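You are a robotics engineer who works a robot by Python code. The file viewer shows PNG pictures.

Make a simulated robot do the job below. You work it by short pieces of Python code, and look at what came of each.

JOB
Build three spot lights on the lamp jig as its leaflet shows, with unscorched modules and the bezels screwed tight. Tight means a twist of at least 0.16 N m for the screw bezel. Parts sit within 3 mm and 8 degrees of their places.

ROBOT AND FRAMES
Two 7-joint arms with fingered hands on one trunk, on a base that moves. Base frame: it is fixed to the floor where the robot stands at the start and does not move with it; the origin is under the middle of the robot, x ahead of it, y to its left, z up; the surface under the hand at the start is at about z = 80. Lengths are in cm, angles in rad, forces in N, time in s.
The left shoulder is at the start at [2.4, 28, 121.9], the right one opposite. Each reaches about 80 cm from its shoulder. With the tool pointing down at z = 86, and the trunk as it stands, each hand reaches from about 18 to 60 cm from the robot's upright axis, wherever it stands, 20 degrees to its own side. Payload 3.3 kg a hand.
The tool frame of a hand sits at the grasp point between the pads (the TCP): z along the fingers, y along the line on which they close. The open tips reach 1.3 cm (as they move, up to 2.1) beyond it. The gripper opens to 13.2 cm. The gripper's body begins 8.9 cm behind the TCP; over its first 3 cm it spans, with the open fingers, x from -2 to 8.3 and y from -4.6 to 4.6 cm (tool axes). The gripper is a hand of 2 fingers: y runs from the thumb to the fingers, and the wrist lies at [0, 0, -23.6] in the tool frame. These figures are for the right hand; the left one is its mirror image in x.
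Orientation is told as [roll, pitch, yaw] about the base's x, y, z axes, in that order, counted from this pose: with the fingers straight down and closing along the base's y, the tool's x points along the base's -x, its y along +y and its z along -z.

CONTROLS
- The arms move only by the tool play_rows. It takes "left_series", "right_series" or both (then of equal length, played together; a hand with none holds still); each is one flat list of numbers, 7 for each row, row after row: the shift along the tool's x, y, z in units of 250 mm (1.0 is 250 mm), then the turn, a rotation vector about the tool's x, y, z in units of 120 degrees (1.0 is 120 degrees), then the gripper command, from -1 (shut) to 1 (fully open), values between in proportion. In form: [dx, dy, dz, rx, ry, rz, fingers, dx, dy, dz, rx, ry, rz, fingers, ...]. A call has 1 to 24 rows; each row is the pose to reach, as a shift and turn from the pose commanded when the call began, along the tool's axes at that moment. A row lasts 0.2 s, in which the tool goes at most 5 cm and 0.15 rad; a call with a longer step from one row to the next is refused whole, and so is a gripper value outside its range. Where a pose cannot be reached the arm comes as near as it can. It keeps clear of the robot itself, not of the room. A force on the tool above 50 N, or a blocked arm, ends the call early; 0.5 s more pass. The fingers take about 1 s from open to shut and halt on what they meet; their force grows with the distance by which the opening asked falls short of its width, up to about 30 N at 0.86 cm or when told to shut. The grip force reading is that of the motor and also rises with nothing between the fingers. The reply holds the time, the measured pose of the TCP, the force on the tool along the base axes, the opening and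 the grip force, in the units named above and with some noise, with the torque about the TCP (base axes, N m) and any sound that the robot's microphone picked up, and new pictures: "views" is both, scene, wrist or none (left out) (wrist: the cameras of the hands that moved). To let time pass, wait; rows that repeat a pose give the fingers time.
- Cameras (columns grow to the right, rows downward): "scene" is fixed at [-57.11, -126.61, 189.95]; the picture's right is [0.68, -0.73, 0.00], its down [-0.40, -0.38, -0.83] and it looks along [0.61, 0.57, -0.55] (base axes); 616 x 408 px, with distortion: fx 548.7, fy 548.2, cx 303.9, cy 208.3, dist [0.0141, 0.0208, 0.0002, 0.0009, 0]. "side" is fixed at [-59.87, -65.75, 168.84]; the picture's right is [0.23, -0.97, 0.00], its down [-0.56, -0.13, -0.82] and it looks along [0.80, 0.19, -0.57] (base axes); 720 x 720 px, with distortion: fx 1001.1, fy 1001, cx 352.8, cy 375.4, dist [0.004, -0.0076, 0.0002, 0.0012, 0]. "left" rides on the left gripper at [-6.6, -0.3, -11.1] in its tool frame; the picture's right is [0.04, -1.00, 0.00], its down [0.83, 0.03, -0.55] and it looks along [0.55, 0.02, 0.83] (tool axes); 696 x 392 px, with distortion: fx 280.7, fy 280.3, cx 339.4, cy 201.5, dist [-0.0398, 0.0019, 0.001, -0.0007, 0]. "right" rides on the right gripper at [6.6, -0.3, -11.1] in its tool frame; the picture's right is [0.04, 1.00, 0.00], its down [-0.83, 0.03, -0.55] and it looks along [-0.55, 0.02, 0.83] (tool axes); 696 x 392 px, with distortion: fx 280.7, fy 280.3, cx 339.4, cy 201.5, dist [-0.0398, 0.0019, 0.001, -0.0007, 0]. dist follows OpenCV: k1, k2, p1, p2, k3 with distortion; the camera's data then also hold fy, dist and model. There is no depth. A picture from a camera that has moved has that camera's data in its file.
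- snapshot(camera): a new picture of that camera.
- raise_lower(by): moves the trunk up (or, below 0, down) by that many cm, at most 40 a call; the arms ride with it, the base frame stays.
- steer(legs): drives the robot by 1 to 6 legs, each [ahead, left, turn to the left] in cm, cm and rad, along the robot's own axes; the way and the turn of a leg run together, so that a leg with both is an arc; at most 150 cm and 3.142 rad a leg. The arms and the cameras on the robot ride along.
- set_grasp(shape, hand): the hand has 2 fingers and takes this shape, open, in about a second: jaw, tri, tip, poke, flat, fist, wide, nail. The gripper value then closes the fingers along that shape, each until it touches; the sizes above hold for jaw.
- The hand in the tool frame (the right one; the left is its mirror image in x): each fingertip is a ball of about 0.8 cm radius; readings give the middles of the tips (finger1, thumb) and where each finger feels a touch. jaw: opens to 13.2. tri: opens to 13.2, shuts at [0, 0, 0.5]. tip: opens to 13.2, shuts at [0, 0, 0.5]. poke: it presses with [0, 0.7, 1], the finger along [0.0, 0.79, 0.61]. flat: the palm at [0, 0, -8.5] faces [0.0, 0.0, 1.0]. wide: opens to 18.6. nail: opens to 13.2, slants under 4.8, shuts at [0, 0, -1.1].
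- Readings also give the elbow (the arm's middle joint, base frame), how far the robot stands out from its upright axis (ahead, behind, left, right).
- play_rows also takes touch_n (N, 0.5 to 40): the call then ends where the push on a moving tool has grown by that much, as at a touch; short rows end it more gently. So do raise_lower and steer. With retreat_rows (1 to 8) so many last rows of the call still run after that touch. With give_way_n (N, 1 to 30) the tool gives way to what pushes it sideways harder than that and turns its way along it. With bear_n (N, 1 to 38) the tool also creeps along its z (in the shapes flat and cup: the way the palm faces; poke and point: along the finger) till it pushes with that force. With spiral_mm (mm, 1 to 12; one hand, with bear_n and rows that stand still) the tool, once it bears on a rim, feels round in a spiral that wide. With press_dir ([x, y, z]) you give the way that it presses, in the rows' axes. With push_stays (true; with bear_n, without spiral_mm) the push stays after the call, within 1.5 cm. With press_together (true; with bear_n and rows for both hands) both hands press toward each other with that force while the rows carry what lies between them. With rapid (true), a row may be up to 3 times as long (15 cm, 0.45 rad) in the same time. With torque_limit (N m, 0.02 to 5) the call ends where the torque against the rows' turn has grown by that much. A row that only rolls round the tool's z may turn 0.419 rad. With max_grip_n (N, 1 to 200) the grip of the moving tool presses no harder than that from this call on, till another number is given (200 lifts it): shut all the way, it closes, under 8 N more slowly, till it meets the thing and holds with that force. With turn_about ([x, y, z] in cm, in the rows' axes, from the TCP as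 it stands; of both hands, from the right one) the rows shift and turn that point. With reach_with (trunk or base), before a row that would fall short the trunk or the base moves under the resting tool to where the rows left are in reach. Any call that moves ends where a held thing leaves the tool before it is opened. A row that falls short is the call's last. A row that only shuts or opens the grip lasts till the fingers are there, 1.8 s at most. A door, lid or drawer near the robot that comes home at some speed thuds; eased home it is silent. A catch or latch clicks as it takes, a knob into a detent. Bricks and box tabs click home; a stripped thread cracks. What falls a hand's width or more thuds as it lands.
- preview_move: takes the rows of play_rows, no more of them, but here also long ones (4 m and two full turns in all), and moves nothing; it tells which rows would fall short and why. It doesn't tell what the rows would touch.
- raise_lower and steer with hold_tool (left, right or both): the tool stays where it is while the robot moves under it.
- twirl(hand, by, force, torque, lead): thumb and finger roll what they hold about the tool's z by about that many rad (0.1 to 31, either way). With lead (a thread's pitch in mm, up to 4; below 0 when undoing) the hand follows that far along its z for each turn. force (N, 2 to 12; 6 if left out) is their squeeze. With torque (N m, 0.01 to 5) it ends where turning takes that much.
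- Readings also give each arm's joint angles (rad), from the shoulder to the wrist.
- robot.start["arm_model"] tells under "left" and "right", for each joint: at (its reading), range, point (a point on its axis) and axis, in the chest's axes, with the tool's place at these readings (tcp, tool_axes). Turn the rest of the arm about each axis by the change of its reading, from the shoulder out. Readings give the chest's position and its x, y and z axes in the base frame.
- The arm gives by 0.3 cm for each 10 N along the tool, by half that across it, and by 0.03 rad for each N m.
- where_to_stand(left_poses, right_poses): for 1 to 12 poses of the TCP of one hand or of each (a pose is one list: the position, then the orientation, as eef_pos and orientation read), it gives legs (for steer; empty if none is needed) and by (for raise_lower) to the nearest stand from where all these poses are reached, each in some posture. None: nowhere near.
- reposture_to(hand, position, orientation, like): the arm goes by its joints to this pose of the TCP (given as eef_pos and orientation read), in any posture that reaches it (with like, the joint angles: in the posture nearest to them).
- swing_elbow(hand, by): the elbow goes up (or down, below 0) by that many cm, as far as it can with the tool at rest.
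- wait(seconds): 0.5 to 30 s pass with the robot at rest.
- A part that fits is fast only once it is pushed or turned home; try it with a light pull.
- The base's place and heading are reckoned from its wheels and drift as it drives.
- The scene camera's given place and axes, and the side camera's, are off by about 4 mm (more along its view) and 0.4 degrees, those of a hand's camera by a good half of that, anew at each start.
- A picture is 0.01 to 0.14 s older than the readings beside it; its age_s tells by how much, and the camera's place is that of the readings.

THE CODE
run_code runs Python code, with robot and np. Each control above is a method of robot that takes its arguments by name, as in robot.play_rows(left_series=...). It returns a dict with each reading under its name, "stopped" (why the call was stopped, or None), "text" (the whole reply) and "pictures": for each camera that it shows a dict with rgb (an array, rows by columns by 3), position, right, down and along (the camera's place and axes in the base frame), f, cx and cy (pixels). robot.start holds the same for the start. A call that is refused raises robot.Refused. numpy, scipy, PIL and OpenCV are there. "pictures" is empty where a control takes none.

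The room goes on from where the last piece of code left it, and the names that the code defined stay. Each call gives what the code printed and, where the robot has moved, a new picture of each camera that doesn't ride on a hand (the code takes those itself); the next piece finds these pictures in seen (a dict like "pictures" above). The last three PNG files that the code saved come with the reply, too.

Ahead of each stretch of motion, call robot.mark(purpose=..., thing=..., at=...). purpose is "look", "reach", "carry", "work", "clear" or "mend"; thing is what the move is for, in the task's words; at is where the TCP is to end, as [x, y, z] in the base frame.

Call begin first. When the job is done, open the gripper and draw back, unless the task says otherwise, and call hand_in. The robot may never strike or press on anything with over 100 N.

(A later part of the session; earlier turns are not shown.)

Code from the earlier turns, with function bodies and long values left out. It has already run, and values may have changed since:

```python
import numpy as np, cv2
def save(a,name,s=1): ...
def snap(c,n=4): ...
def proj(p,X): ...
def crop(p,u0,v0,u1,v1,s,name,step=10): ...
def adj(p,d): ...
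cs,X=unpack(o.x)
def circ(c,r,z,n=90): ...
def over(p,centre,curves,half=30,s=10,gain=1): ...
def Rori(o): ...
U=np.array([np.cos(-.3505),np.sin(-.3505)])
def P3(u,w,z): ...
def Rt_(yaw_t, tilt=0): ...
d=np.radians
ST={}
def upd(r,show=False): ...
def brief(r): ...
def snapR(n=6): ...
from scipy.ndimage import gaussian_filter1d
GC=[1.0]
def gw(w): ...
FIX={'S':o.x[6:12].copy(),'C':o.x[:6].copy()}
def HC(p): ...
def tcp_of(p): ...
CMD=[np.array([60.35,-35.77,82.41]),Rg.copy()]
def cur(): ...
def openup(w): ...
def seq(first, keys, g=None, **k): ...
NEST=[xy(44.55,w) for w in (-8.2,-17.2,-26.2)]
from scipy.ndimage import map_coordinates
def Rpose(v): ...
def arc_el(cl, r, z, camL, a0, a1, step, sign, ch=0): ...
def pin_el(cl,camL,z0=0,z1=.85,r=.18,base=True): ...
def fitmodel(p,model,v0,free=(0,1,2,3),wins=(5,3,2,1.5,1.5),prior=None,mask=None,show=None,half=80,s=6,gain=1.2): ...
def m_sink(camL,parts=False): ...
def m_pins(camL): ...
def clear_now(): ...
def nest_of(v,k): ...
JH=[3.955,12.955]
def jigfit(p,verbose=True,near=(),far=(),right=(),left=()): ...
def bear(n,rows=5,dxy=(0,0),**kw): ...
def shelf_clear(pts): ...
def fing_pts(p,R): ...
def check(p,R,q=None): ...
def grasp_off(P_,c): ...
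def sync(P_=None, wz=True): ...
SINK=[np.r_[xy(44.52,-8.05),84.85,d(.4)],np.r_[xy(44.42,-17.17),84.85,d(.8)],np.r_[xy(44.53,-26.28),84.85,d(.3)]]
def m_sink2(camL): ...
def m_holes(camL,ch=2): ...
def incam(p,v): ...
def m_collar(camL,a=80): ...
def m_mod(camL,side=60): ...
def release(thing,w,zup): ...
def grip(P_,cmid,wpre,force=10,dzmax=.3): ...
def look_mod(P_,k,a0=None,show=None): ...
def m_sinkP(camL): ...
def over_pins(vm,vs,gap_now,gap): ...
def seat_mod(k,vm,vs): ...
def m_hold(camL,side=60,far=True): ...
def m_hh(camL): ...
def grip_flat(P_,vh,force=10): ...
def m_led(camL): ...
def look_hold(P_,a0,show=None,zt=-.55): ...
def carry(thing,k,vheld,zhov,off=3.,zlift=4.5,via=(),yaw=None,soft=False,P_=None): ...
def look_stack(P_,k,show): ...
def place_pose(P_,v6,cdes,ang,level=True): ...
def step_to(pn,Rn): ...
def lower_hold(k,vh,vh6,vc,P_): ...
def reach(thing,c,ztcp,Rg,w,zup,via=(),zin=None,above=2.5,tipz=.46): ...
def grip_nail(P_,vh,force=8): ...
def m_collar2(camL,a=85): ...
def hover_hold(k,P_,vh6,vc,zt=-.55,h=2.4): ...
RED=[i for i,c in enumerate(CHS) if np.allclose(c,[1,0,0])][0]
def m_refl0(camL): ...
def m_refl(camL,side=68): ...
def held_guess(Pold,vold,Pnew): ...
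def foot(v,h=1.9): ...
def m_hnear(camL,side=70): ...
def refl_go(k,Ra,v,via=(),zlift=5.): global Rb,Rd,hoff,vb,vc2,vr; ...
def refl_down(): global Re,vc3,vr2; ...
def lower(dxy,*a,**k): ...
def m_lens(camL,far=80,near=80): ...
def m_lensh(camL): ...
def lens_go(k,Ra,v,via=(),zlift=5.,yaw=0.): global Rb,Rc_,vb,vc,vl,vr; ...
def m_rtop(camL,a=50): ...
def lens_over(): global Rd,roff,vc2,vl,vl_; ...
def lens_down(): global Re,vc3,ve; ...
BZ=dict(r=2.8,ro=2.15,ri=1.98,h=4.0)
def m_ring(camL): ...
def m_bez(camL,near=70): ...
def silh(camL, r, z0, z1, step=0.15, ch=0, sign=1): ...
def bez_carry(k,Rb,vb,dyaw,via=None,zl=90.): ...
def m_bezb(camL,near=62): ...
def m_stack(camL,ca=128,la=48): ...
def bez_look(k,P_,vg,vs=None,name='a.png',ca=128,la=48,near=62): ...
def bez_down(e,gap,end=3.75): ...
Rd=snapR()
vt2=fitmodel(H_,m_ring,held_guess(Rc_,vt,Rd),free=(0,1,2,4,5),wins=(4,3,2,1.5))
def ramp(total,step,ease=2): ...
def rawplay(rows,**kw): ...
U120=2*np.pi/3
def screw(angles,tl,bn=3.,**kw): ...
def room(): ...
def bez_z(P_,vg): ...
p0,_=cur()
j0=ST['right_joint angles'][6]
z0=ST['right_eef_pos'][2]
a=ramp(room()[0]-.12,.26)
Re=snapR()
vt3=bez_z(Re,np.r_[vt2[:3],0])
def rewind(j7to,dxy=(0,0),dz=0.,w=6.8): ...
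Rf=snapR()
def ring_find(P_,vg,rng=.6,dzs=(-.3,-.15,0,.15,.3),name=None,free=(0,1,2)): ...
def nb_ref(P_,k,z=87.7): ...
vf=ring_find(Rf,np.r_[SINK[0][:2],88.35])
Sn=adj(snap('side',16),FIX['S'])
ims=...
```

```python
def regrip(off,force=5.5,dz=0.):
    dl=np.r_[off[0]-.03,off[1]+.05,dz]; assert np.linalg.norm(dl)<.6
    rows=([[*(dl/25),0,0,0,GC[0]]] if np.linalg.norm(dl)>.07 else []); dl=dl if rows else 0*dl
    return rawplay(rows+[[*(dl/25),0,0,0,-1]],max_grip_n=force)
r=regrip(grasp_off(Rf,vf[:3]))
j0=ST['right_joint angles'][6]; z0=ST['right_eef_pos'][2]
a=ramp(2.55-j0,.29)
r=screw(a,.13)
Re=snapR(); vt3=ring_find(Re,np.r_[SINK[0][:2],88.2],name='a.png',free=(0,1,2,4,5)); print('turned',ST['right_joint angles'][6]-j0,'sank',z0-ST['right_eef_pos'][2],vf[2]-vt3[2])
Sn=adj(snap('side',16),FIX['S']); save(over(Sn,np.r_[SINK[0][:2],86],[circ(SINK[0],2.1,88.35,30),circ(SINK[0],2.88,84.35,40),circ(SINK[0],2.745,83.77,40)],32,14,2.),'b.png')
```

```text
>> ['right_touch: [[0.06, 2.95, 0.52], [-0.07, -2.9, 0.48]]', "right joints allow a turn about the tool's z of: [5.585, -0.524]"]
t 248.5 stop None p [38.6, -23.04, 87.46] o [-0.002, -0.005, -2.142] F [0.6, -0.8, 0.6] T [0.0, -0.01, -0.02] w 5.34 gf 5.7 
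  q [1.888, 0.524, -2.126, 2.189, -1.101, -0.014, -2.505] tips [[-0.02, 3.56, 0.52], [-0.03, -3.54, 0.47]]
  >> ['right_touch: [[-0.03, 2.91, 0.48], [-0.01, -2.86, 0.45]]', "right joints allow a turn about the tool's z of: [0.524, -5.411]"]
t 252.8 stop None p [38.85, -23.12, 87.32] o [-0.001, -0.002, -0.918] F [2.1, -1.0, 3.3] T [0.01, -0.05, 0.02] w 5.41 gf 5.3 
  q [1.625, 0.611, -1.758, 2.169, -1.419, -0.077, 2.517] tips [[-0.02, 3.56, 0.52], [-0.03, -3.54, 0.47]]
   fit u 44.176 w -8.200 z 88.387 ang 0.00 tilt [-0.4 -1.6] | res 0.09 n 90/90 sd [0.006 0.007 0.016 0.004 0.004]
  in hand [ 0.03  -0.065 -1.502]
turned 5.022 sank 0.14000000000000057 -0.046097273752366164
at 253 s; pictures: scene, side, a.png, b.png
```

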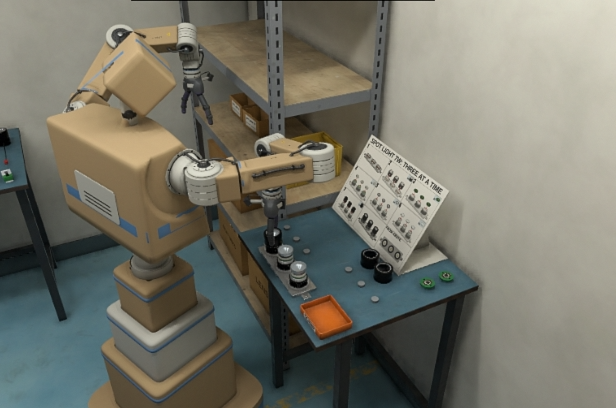

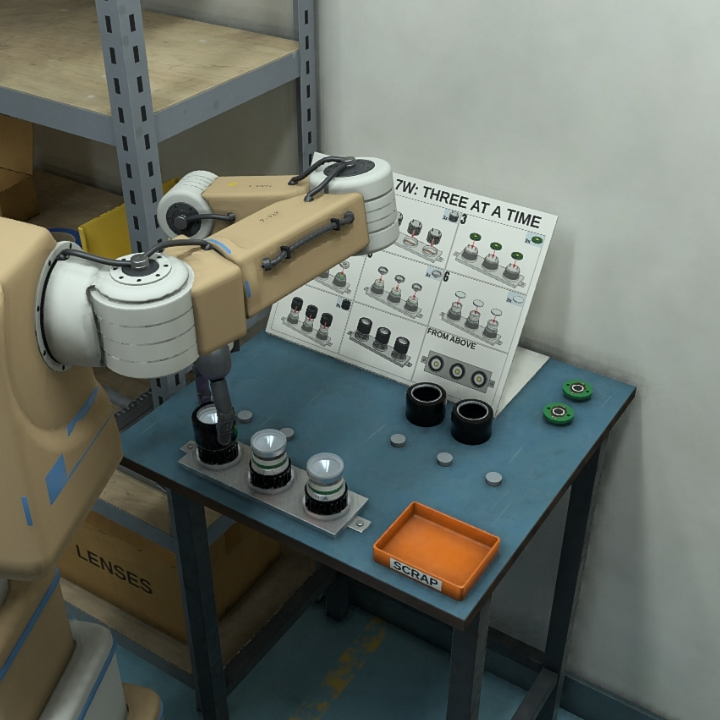

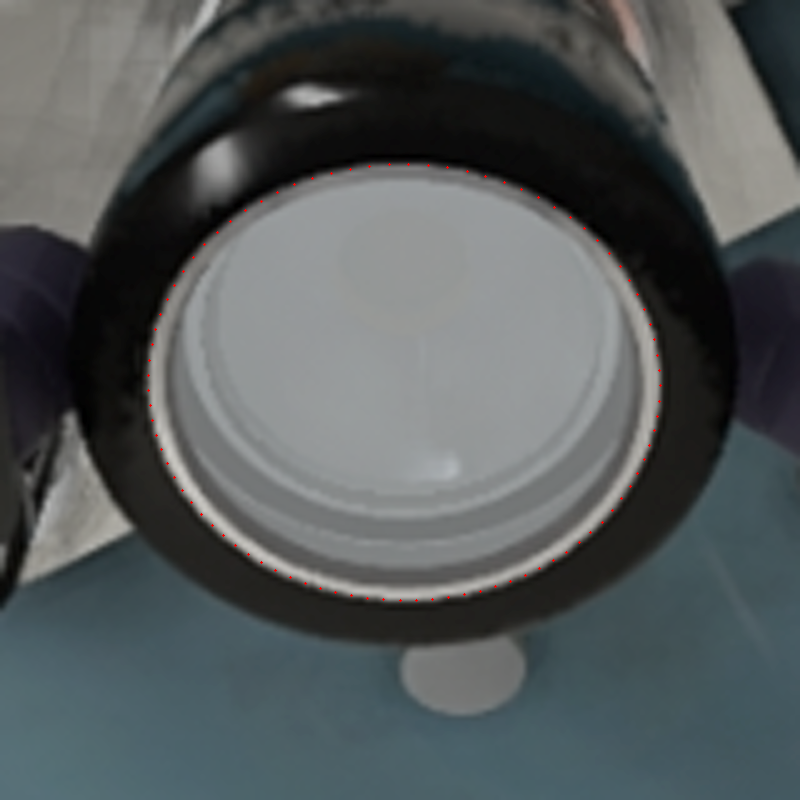

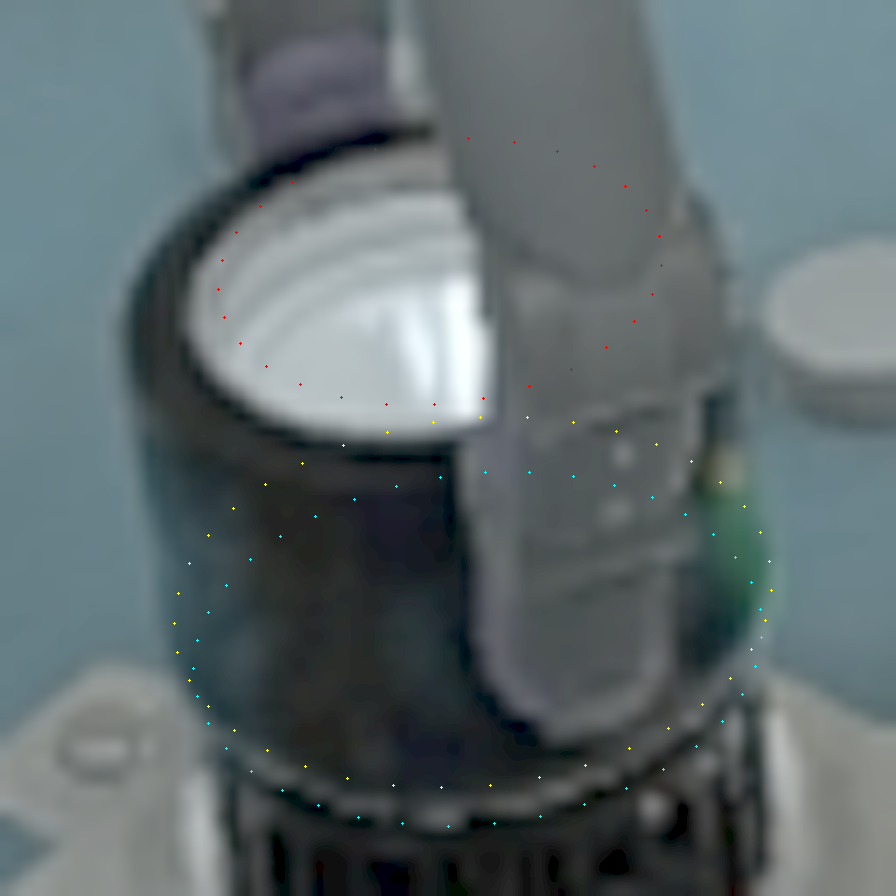

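```python
def side_bez(k,name='b.png'):
    Sn=adj(snap('side',16),FIX['S']); a=over(Sn,np.r_[SINK[k][:2],86],[circ(SINK[k],2.1,88.35,30),circ(SINK[k],2.88,84.35,40),circ(SINK[k],2.745,83.77,40)],32,11,2.); save(a,name); return Sn
def stroke(k,zg,dxy=(0,0),tl=.13,step=.29,jend=2.55,jstart=-2.55,dz=0.):
    global Rf,vf
    r=rewind(jstart,dxy,dz); assert not r['stopped']
    Rf=snapR(); vf=ring_find(Rf,np.r_[SINK[k][:2]-.15*U[:2],zg],name='a.png',free=(0,1,2,4,5)); side_bez(k)
    off=grasp_off(Rf,vf[:3]); assert -1.9<off[2]<-.9 and abs(vf[4:]).max()<.05
    r=regrip(off); assert 5.1<r['right_grip_width']<5.7
    j0=ST['right_joint angles'][6]; z0=ST['right_eef_pos'][2]
    r=screw(ramp(jend-j0,step),tl); print('turned',round(ST['right_joint angles'][6]-j0,2),'sank',round(z0-ST['right_eef_pos'][2],2)); return r
r=stroke(0,88.25,dxy=(.08,0))
Re=snapR(); vt3=ring_find(Re,np.r_[SINK[0][:2],88.1],name='c.png',free=(0,1,2,4,5))
```

```text
>> ["right joints allow a turn about the tool's z of: [5.585, -0.524]"]
t 257.0 stop None p [38.85, -23.12, 87.21] o [0.0, -0.004, -2.12] F [0.5, -0.1, 1.0] T [0.0, -0.02, 0.01] w 6.77 gf 0.1 
  q [1.916, 0.504, -2.185, 2.185, -1.045, -0.016, -2.527] tips [[0.09, 4.24, 0.5], [-0.03, -4.11, 0.53]]
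   fit u 44.387 w -8.304 z 88.323 ang 0.00 tilt [0.3 0.1] | res 0.09 n 90/90 sd [0.005 0.008 0.015 0.004 0.004]
  in hand [-0.032 -0.094 -1.543]
  >> ['right_touch: [[-0.09, 2.9, 0.51], [0.08, -2.93, 0.51]]', "right joints allow a turn about the tool's z of: [5.585, -0.524]"]
t 258.3 stop None p [38.79, -23.09, 87.27] o [0.001, -0.003, -2.126] F [0.9, -0.3, 0.0] T [0.0, -0.01, -0.01] w 5.35 gf 6.0 
  q [1.916, 0.506, -2.183, 2.187, -1.047, -0.016, -2.52] tips [[0.02, 3.48, 0.54], [0.02, -3.47, 0.55]]
  >> ['right_touch: [[-0.14, 2.99, 0.49], [0.11, -2.8, 0.44]]', "right joints allow a turn about the tool's z of: [0.524, -5.585]"]
t 262.6 stop None p [38.84, -23.14, 87.2] o [-0.001, 0.0, -0.914] F [1.2, 0.2, 1.3] T [0.02, -0.04, 0.04] w 5.34 gf 5.9 
  q [1.642, 0.611, -1.796, 2.166, -1.386, -0.08, 2.506] tips [[-0.02, 3.64, 0.58], [0.02, -3.47, 0.55]]
turned 5.03 sank 0.07
   fit u 44.424 w -8.302 z 88.305 ang 0.00 tilt [-0.  -0.2] | res 0.10 n 90/90 sd [0.007 0.007 0.016 0.004 0.004]
  in hand [-0.043  0.007 -1.543]
at 263 s; pictures: scene, side, a.png, b.png, c.png
```

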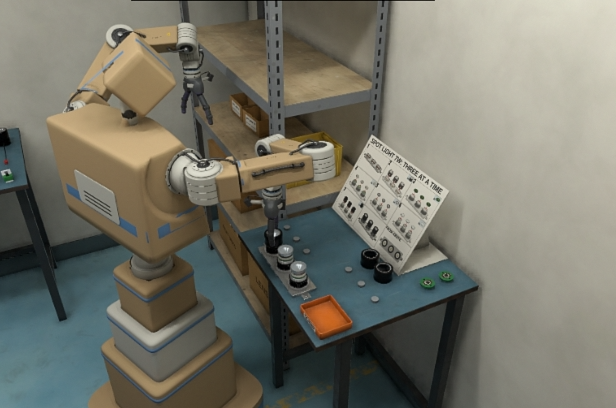

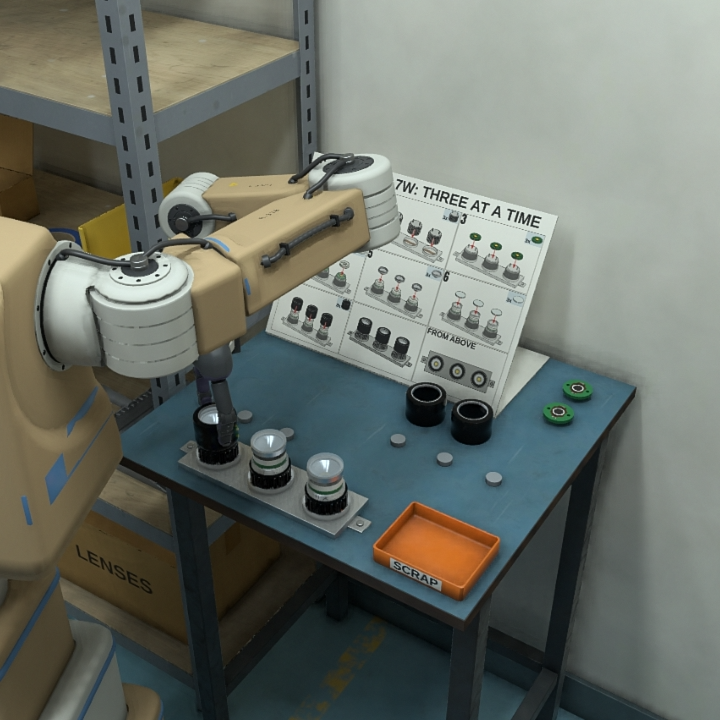

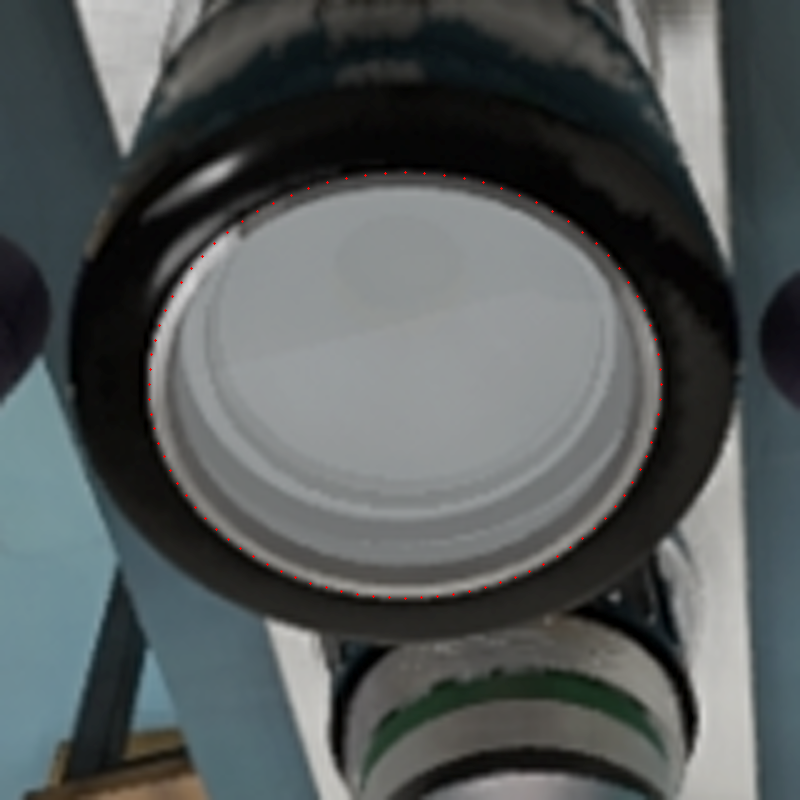

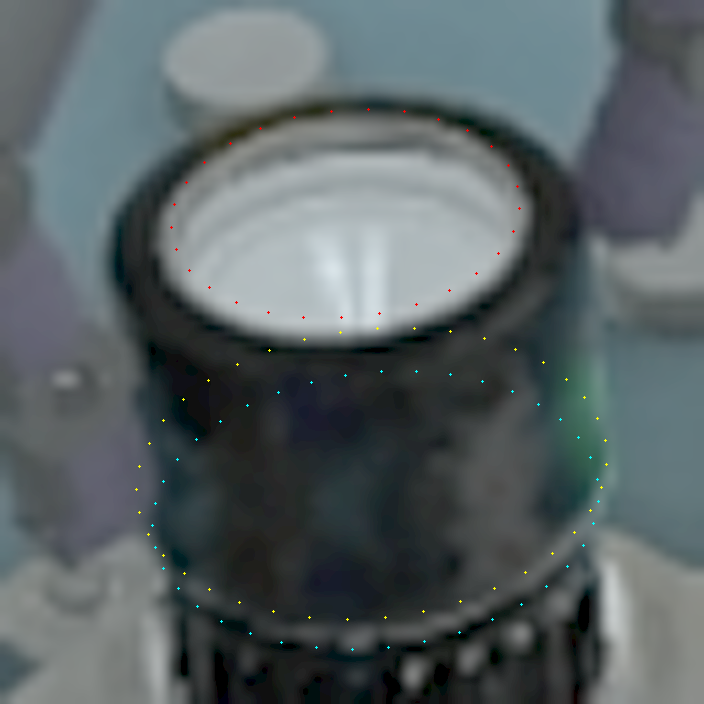

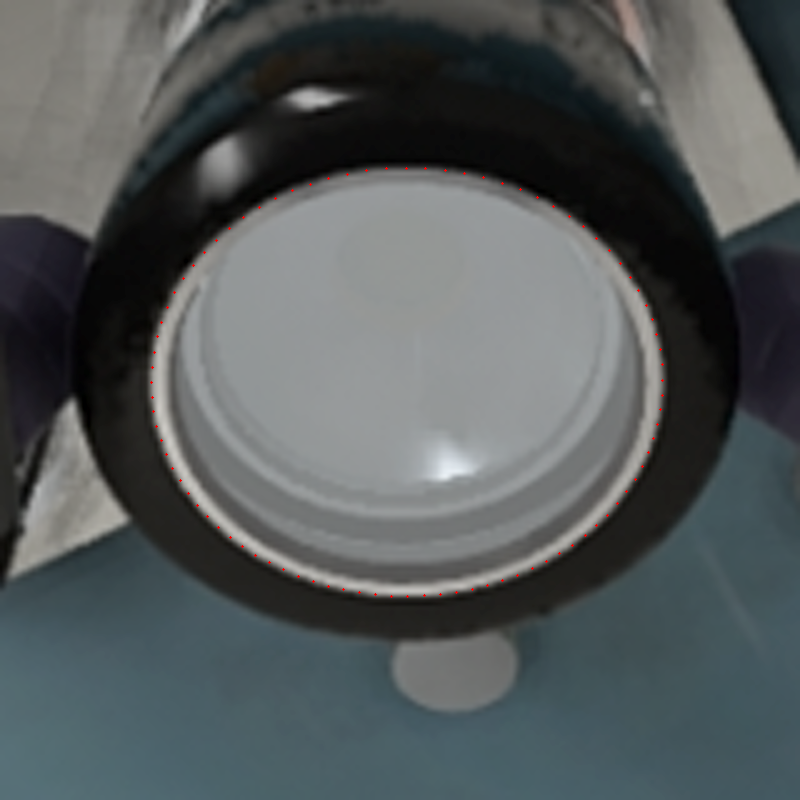

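```python
print(NEST, JH)
def lip_gap(P_,v):
    # how far the lens's lower edge lies under the bezel's top, from their far arcs
    H_=HC(P_); img=H_['rgb'].astype(np.float32).mean(2); b=np.arctan2(*(v[:2]-H_['position'][:2])[::-1]); t=b+np.radians(np.arange(-25,26,2.)); N=np.c_[np.cos(t),np.sin(t),0*t]
    zs=np.arange(-1.7,.1,.005); Q=v[:3]+2.3*N[None]+zs[:,None,None]*np.array([0,0,1.]); pr=map_coordinates(img,proj(H_,Q)[...,::-1].transpose(2,0,1),order=3).mean(1)
    g=gaussian_filter1d(pr,4,order=1); pk=[i for i in range(1,len(g)-1) if abs(g[i])>abs(g[i-1]) and abs(g[i])>=abs(g[i+1]) and abs(g[i])>.12]
    print('  edges',[(round(zs[i],3),round(g[i],2)) for i in pk])
LOG=[(Rd,vt2),(Rf,vf),(Re,vt3)]
for P_,v_ in LOG: lip_gap(P_,v_)
save(np.hstack([over(HC(P_),np.r_[v_[:2],83.5],[circ(v_,2.745,81.0),circ(v_,2.745,83.75)],65,7,1.5) for P_,v_ in LOG[1:]]),'a.png')
```

```text
[array([ 39.02579798, -22.99846934]), array([ 35.93549092, -31.45127966]), array([ 32.84518386, -39.90408998])] [3.955, 12.955]
  edges [(np.float64(-1.51), np.float32(-1.52)), (np.float64(-1.175), np.float32(0.27)), (np.float64(-0.89), np.float32(0.53)), (np.float64(-0.77), np.float32(-4.44)), (np.float64(-0.635), np.float32(3.05)), (np.float64(-0.52), np.float32(-0.34)), (np.float64(-0.295), np.float32(0.56)), (np.float64(-0.16), np.float32(-3.24)), (np.float64(0.005), np.float32(0.16))]
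  edges [(np.float64(-1.535), np.float32(0.86)), (np.float64(-1.36), np.float32(-1.21)), (np.float64(-0.995), np.float32(0.48)), (np.float64(-0.88), np.float32(-0.13)), (np.float64(-0.625), np.float32(-1.74)), (np.float64(-0.3), np.float32(3.08)), (np.float64(-0.15), np.float32(-5.39)), (np.float64(-0.0), np.float32(0.55))]
  edges [(np.float64(-1.495), np.float32(0.63)), (np.float64(-1.33), np.float32(-1.34)), (np.float64(-0.93), np.float32(0.82)), (np.float64(-0.815), np.float32(-0.21)), (np.float64(-0.615), np.float32(-1.68)), (np.float64(-0.44), np.float32(-0.17)), (np.float64(-0.29), np.float32(3.95)), (np.float64(-0.135), np.float32(-6.75)), (np.float64(0.015), np.float32(0.39))]
at 263 s; pictures: a.png
```

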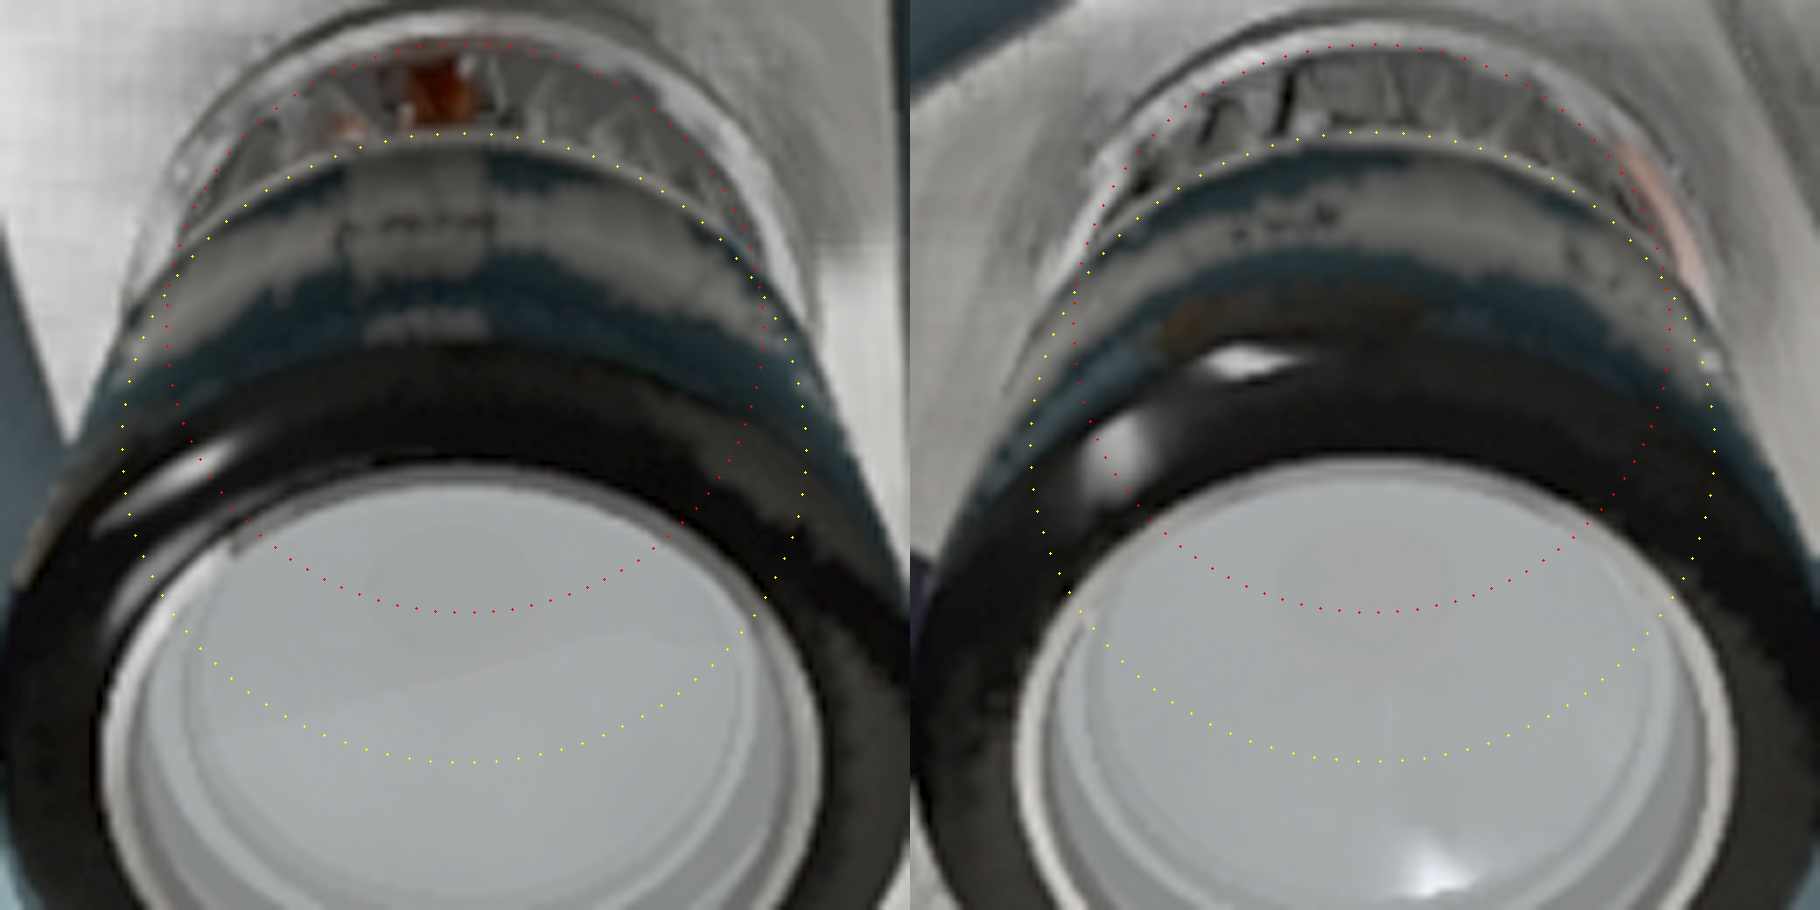

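```python
def rewind_grip(j7to,dxy=(0,0),dz=0.,w=6.7,force=5.5):
    tot=j7to-ST['right_joint angles'][6]; a=ramp(tot,.415); dl=CMD[1].T@np.r_[dxy,dz]/25; g=gw(w)
    rows=[[0,0,0,0,0,0,g]]+[[*dl,0,0,x/U120,g] for x in a]+[[*dl,0,0,a[-1]/U120,-1]]
    r=rawplay(rows,max_grip_n=force); assert not r['stopped'] and 5.1<r['right_grip_width']<5.7; return r
TOT=[13.9]
def stroke2(k,dxy=(0,0),tl=.13,step=.3,jend=2.8,jstart=-2.8,dz=0.,look=True):
    r=rewind_grip(jstart,dxy,dz); j0=ST['right_joint angles'][6]; z0=ST['right_eef_pos'][2]
    if look:
        P_=snapR(); v_=ring_find(P_,tcp_of(P_)[0]+[0,0,1.05],rng=.3,free=(0,1,2,4,5)); lip_gap(P_,v_); LOG.append((P_,v_))
    r=screw(ramp(jend-j0,step),tl); TOT[0]+=ST['right_joint angles'][6]-j0; print('turned',round(ST['right_joint angles'][6]-j0,2),'total',round(TOT[0],2),'sank',round(z0-ST['right_eef_pos'][2],2))
    P_=snapR(); v_=ring_find(P_,tcp_of(P_)[0]+[0,0,1.05],rng=.3,name='c.png',free=(0,1,2,4,5)); lip_gap(P_,v_); LOG.append((P_,v_)); return r
r=stroke2(0,dxy=(.05,.05)); side_bez(0)
```

```text
>> ['right_touch: [[0.09, 2.95, 0.45], [-0.04, -2.92, 0.38]]', "right joints allow a turn about the tool's z of: [5.76, -0.175]"]
t 267.8 stop None p [38.9, -23.1, 87.0] o [0.001, -0.005, -1.888] F [0.2, 0.5, 0.1] T [0.0, 0.01, 0.0] w 5.41 gf 5.1 
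  q [1.902, 0.506, -2.178, 2.178, -1.052, -0.024, -2.763] tips [[0.03, 3.51, 0.47], [0.03, -3.47, 0.47]]
   fit u 44.422 w -8.181 z 88.175 ang 0.00 tilt [0.  0.4] | res 0.09 n 90/90 sd [0.004 0.009 0.015 0.004 0.004]
  in hand [-0.055 -0.045 -1.66 ]
  edges [(np.float64(-1.655), np.float32(-0.38)), (np.float64(-1.425), np.float32(0.66)), (np.float64(-1.25), np.float32(-1.26)), (np.float64(-0.88), np.float32(0.49)), (np.float64(-0.615), np.float32(-1.48)), (np.float64(-0.425), np.float32(-0.16)), (np.float64(-0.295), np.float32(3.04)), (np.float64(-0.135), np.float32(-5.23)), (np.float64(0.01), np.float32(0.55))]
  >> ['right_touch: [[0.1, 2.97, 0.66], [-0.1, -2.85, 0.36]]', "right joints allow a turn about the tool's z of: [0.698, -5.236]", 'stopped in row 20 (right hand): the torque grew by the amount asked; the commanded pose is now the measured one']
t 272.1 stop stopped in row 20 (right hand): the torque grew by the amount asked; the commanded pose is now the measured one p [38.74, -23.18, 86.76] o [-0.002, 0.006, -0.666] F [0.3, 0.9, 1.0] T [-0.01, 0.01, -0.2] w 5.39 gf 5.1 
  q [1.611, 0.614, -1.772, 2.15, -1.4, -0.089, 2.239] tips [[-0.02, 3.6, 0.54], [0.03, -3.47, 0.47]]
turned 5.0 total 18.9 sank 0.24
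   fit u 44.540 w -8.267 z 88.181 ang 0.00 tilt [-0.  -0.1] | res 0.10 n 90/90 sd [0.008 0.006 0.015 0.004 0.004]
  in hand [-0.135 -0.003 -1.856]
  edges [(np.float64(-1.665), np.float32(-0.5)), (np.float64(-1.385), np.float32(0.72)), (np.float64(-1.215), np.float32(-1.61)), (np.float64(-0.845), np.float32(0.73)), (np.float64(-0.61), np.float32(-1.92)), (np.float64(-0.28), np.float32(3.45)), (np.float64(-0.13), np.float32(-5.25)), (np.float64(0.025), np.float32(0.28))]
at 272 s; pictures: scene, side, c.png, b.png
```

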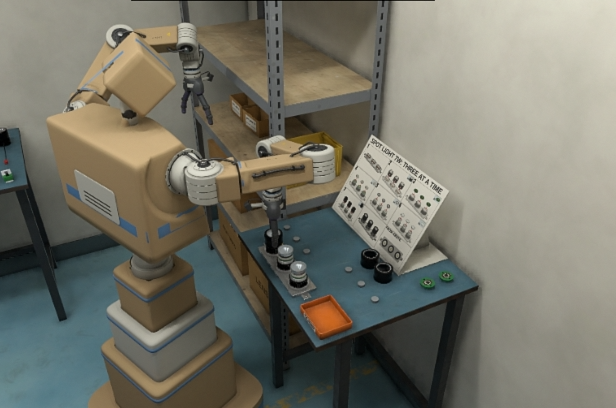

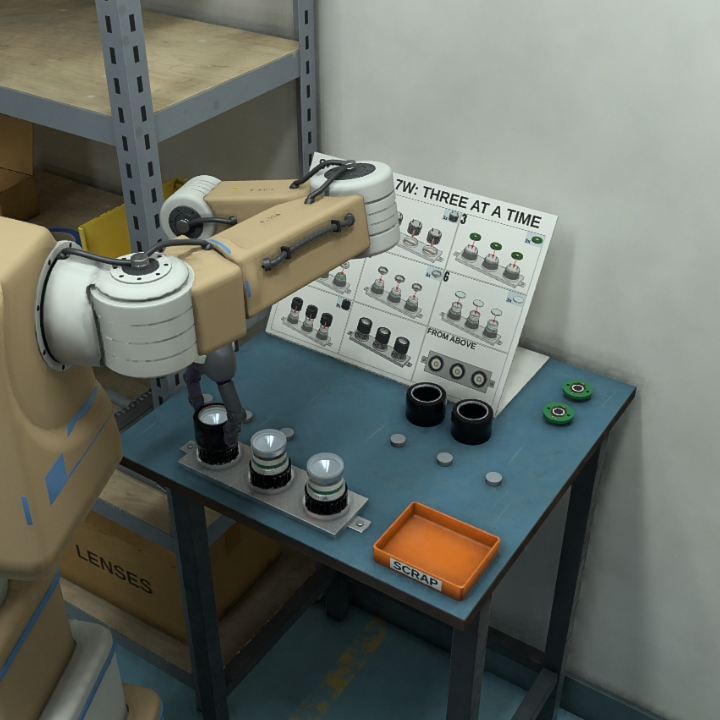

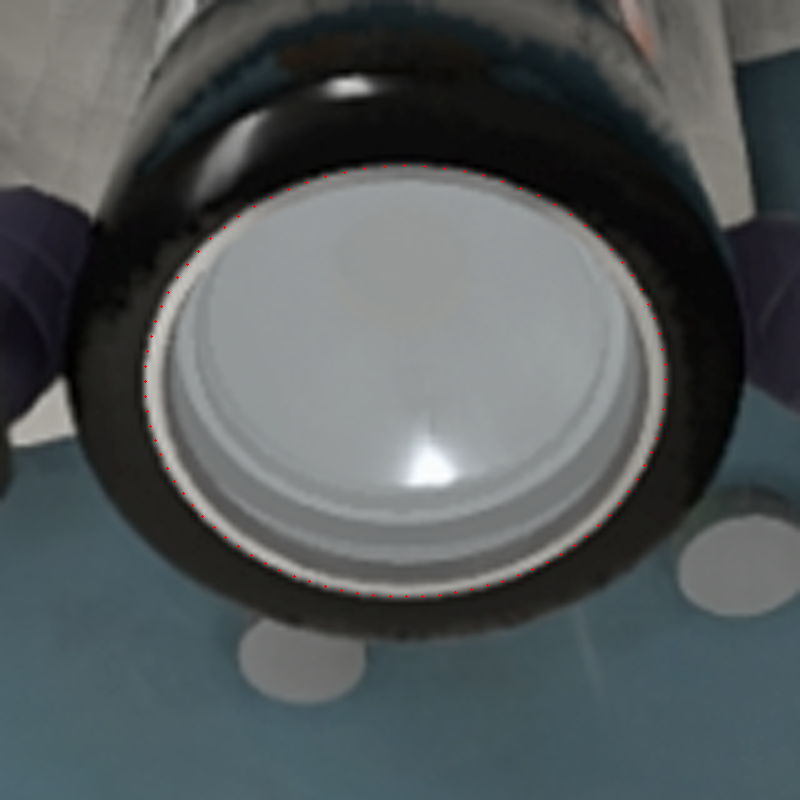

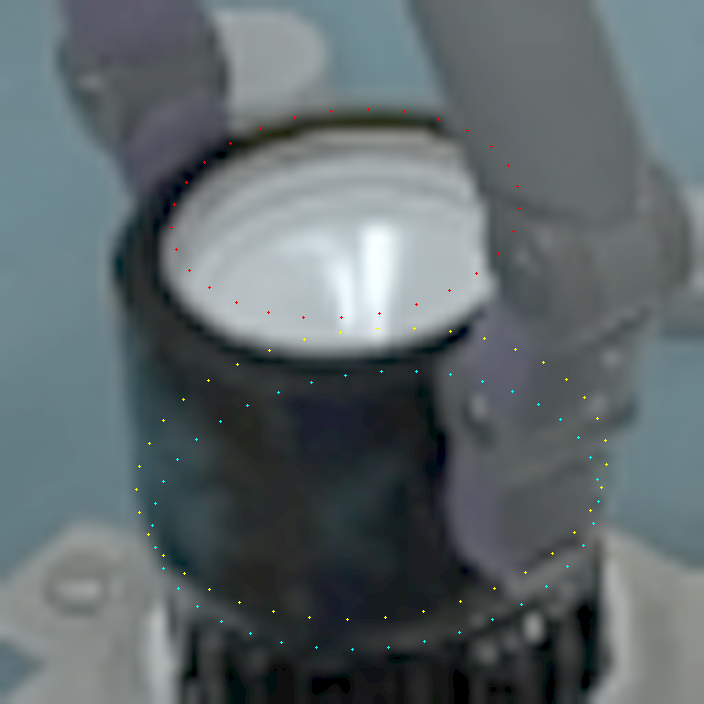

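```python
def torq(n=8):
    T=[];F=[]
    for i in range(n):
        r=robot.snapshot(camera='right')
        if 'right_torque' not in r: return None
        T.append(r['right_torque']); F.append(r['right_force'])
    print('  T',np.mean(T,0).round(3),'sd',np.std(T,0).round(3)[2],'F',np.mean(F,0).round(2)); return np.mean(T,0)[2]
print(torq())
r=rawplay([[0,0,0,0,0,a/U120,-1] for a in (.02,.04)],max_grip_n=11)
print(torq())
```

```text
None
  >> ['right_touch: [[0.05, 3.0, 0.5], [-0.07, -2.94, 0.48]]', "right joints allow a turn about the tool's z of: [0.698, -5.236]"]
t 272.9 stop None p [38.74, -23.19, 86.74] o [-0.004, 0.005, -0.696] F [-0.2, 0.1, -1.1] T [-0.03, 0.05, -0.04] w 5.3 gf 11.5 
  q [1.665, 0.606, -1.833, 2.157, -1.353, -0.07, 2.281] tips [[-0.01, 3.49, 0.47], [0.13, -3.6, 0.58]]
None
at 273 s; pictures: scene, side
```

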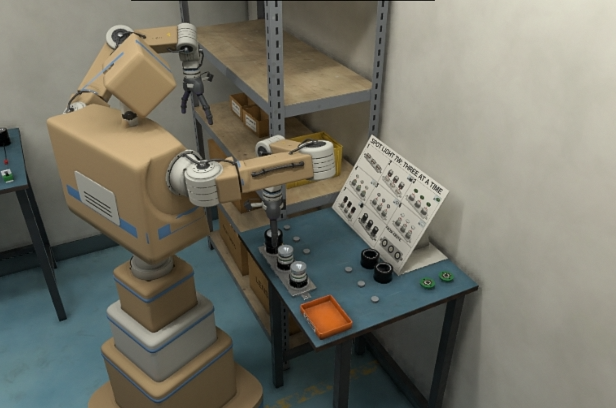

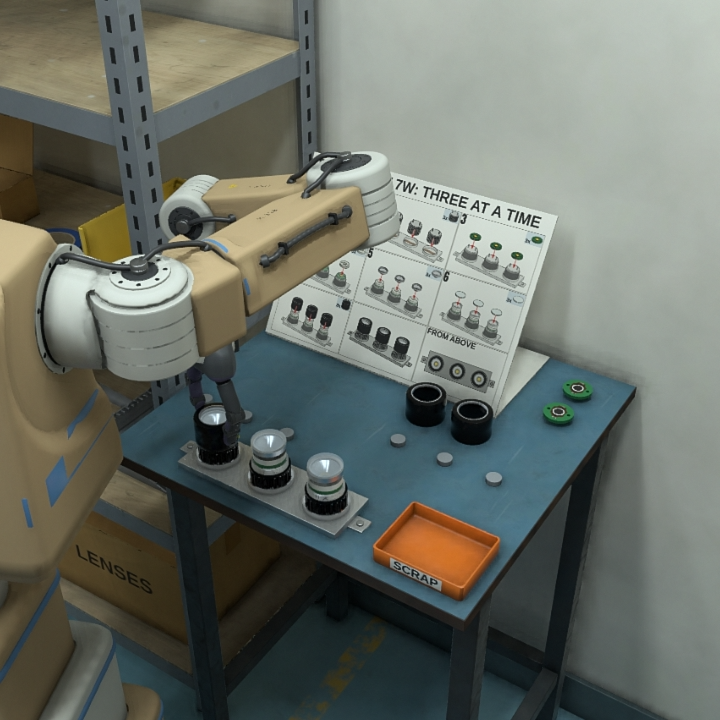

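```python
j0=ST['right_joint angles'][6]; y0=ST['right_orientation'][2]
r=rawplay([[0,0,0,0,0,a/U120,-1] for a in .016*np.arange(1,25)],torque_limit=.26)
print('turned',y0-r['right_orientation'][2]); print(r['text'])
```

```text
>> ['right_touch: [[0.0, 3.03, 0.48], [-0.04, -2.97, 0.54]]', "right joints allow a turn about the tool's z of: [0.524, -5.411]", 'stopped in row 11 (right hand): the torque grew by the amount asked; the commanded pose is now the measured one']
t 275.7 stop stopped in row 11 (right hand): the torque grew by the amount asked; the commanded pose is now the measured one p [38.74, -23.04, 86.65] o [-0.002, 0.005, -0.835] F [-0.4, -0.2, -0.9] T [0.04, 0.02, 0.15] w 5.28 gf 11.1 
  q [1.747, 0.579, -1.958, 2.166, -1.246, -0.058, 2.435] tips [[-0.01, 3.49, 0.47], [-0.02, -3.38, 0.56]]
turned 0.139
clock: 275.7
left_eef_pos: [50.92, 28.62, 108.55]
left_orientation: [0.0, 0.001, 0.049]
left_force: [0.7, 0.1, 0.7]
left_torque: [-0.02, -0.02, -0.01]
left_grip_width: 13.2
left_grasp_force: 0.0
left_shape: jaw
left_fingertips: [[-0.04, 7.47, 0.54], [-0.03, -7.5, 0.52]]
left_joint angles: [2.272, 0.356, -2.162, 1.279, -1.477, 0.688, -2.379]
left_elbow: [30.28, 35.7, 137.9]
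right_eef_pos: [38.74, -23.04, 86.65]
right_orientation: [-0.002, 0.005, -0.835]
right_force: [-0.4, -0.2, -0.9]
right_torque: [0.04, 0.02, 0.15]
right_grip_width: 5.28
right_grasp_force: 11.1
right_shape: jaw
right_fingertips: [[-0.01, 3.49, 0.47], [-0.02, -3.38, 0.56]]
right_touch: [[0.0, 3.03, 0.48], [-0.04, -2.97, 0.54]]
right_joint angles: [1.747, 0.579, -1.958, 2.166, -1.246, -0.058, 2.435]
right_elbow: [36.7, -42.08, 123.97]
right joints allow a turn about the tool's z of: [0.524, -5.411]
trunk travel left (down, up): [-49.2, 26.8]
robot x, y, heading: [6.77, -1.55, 0.048]
stands out: [54.7, 30.0, 43.6, 48.6]
chest position: [7.84, -1.46, 121.11]
chest axes: [[0.9985, 0.0484, -0.0256], [-0.0484, 0.9988, 0.0001], [0.0256, 0.0011, 0.9997]]
stopped in row 11 (right hand): the torque grew by the amount asked; the commanded pose is now the measured one
at 276 s; pictures: scene, side
```

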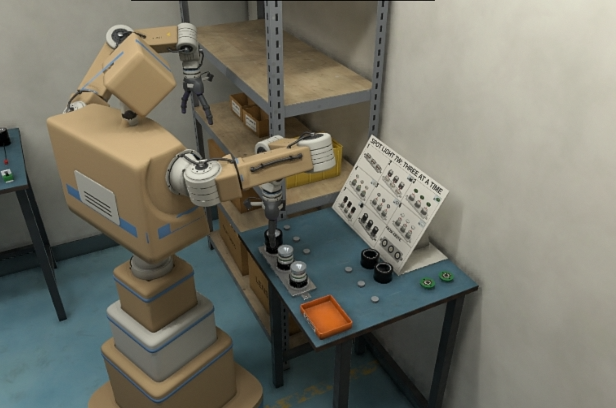

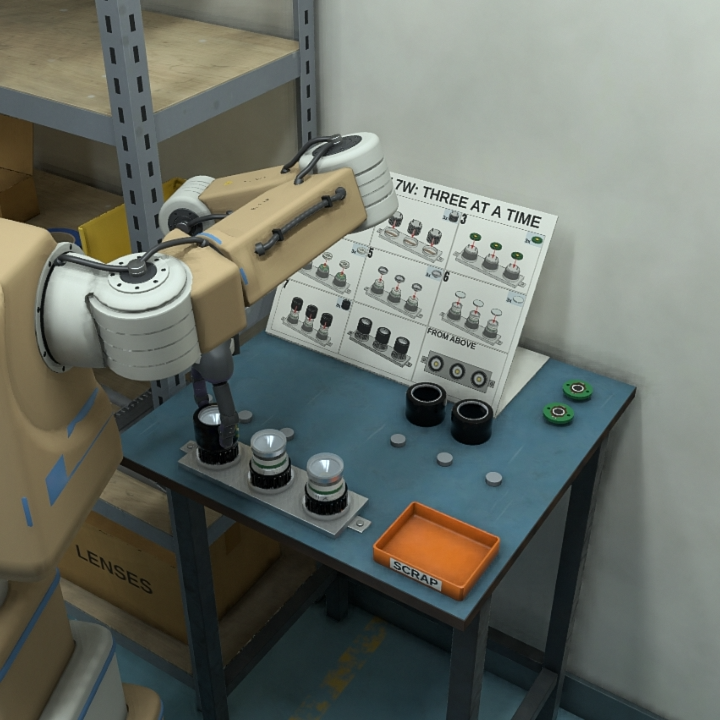

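```python
y0=ST['right_orientation'][2]
r=rawplay([[0,0,0,0,0,a/U120,-1] for a in (.014,.028,.028)])
print('turned',y0-r['right_orientation'][2])
P_=snapR(); v_=ring_find(P_,tcp_of(P_)[0]+[0,0,1.4],rng=.3,name='c.png',free=(0,1,2,4,5)); lip_gap(P_,v_)
```

```text
>> ['right_touch: [[0.02, 3.06, 0.61], [-0.02, -2.87, 0.5]]', "right joints allow a turn about the tool's z of: [0.524, -5.411]"]
t 276.4 stop None p [38.7, -23.01, 86.69] o [-0.004, 0.007, -0.862] F [0.4, 0.2, -0.2] T [0.01, 0.01, 0.26] w 5.27 gf 11.4 
  q [1.745, 0.581, -1.955, 2.166, -1.248, -0.056, 2.461] tips [[-0.01, 3.49, 0.47], [-0.02, -3.38, 0.56]]
turned 0.027000000000000024
   fit u 44.399 w -8.256 z 88.035 ang 0.00 tilt [ 0.1 -0.6] | res 0.09 n 90/90 sd [0.007 0.007 0.015 0.004 0.004]
  in hand [-0.172 -0.038 -1.871]
  edges [(np.float64(-1.645), np.float32(-0.53)), (np.float64(-1.355), np.float32(0.73)), (np.float64(-1.19), np.float32(-1.58)), (np.float64(-1.04), np.float32(0.12)), (np.float64(-0.825), np.float32(0.76)), (np.float64(-0.59), np.float32(-2.0)), (np.float64(-0.415), np.float32(-0.12)), (np.float64(-0.27), np.float32(3.63)), (np.float64(-0.12), np.float32(-5.64)), (np.float64(0.035), np.float32(0.29))]
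at 276 s; pictures: scene, side, c.png
```

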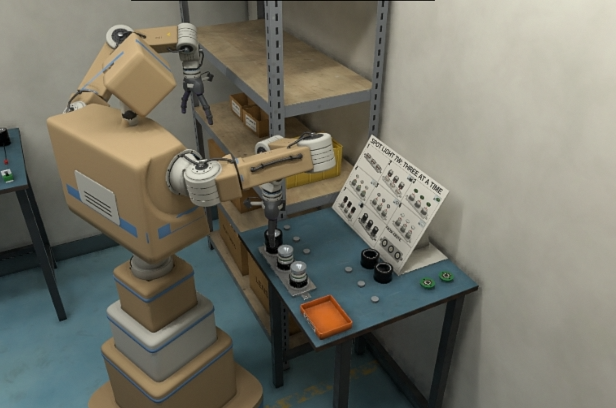

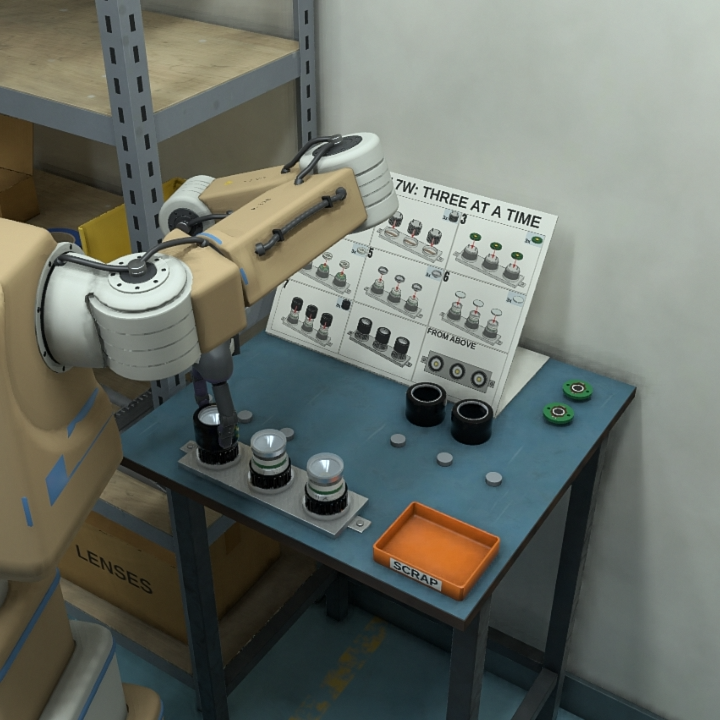

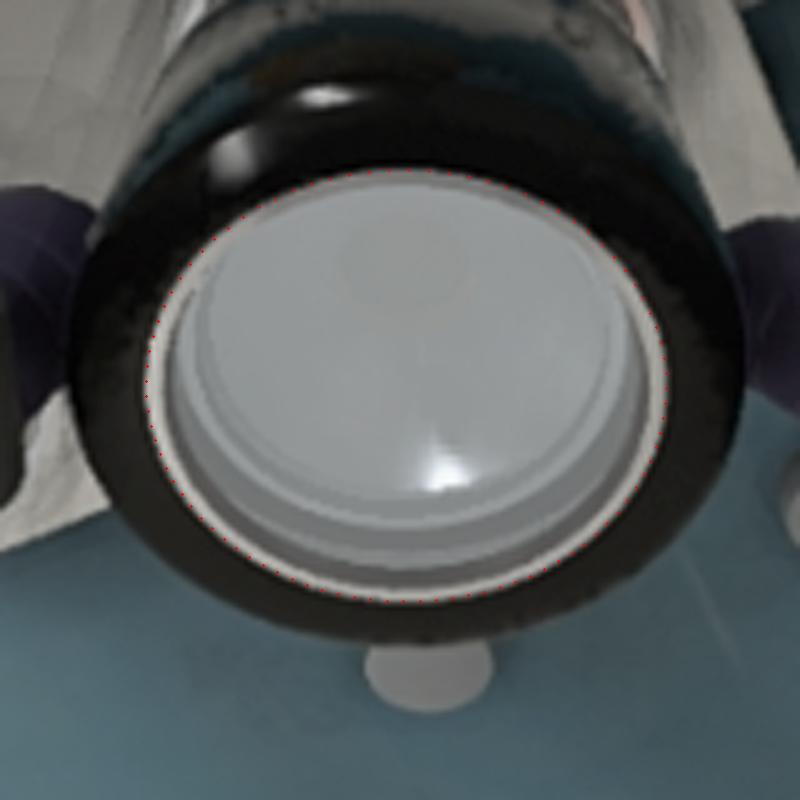

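```python
BDONE=[0]
release('bezel',6.8,90.6); CMD[1]=Rori(ST['right_orientation'])
Rg=Rt_(d(55),0); c=X['b2']
Ra=reach('bezel',c,83.15,Rg,7.2,90.6,via=[(P3(53,-14.5,90.5),Rt_(d(2),0))],zin=87.8,above=2.8)
v=ring_find(Ra,c,name='c.png'); save(Ra['rgb'],'a.png',2)
Sn=adj(snap('side',8),FIX['S']); crop(Sn,175,385,365,525,6,'b.png',0)
```

```text
>> ['right_mean force: [0.36, 0.31, -0.6]']
t 277.5 stop None p [38.87, -23.01, 86.76] o [-0.002, 0.007, -0.872] F [0.4, 1.1, -1.3] T [-0.01, -0.01, 0.03] w 6.86 gf 0.1 
  q [1.747, 0.581, -1.953, 2.166, -1.248, -0.054, 2.471] tips [[0.04, 4.25, 0.49], [0.0, -4.3, 0.52]]
  off [0.17 0.   0.07] [ 0.002  0.    -0.01 ]
t 281.7 stop None p [55.72, -48.66, 83.29] o [-0.001, -0.002, 0.614] F [0.6, -1.0, 0.1] T [0.0, 0.02, 0.01] w 7.11 gf 0.1 
  q [1.635, 0.672, -2.22, 0.812, -1.108, 0.436, -0.332] tips [[-0.04, 4.43, 0.51], [0.04, -4.42, 0.51]]
  off [-0.13 -0.03  0.14] [-0.001 -0.002  0.005]
clear 27.8
   fit u 69.203 w -26.464 z 84.019 ang 0.00 tilt [0. 0.] | res 0.09 n 90/90 sd [0.005 0.005 0.01 ]
  in hand [-0.096 -0.09  -1.285]
at 282 s; pictures: scene, side, c.png, a.png, b.png
```

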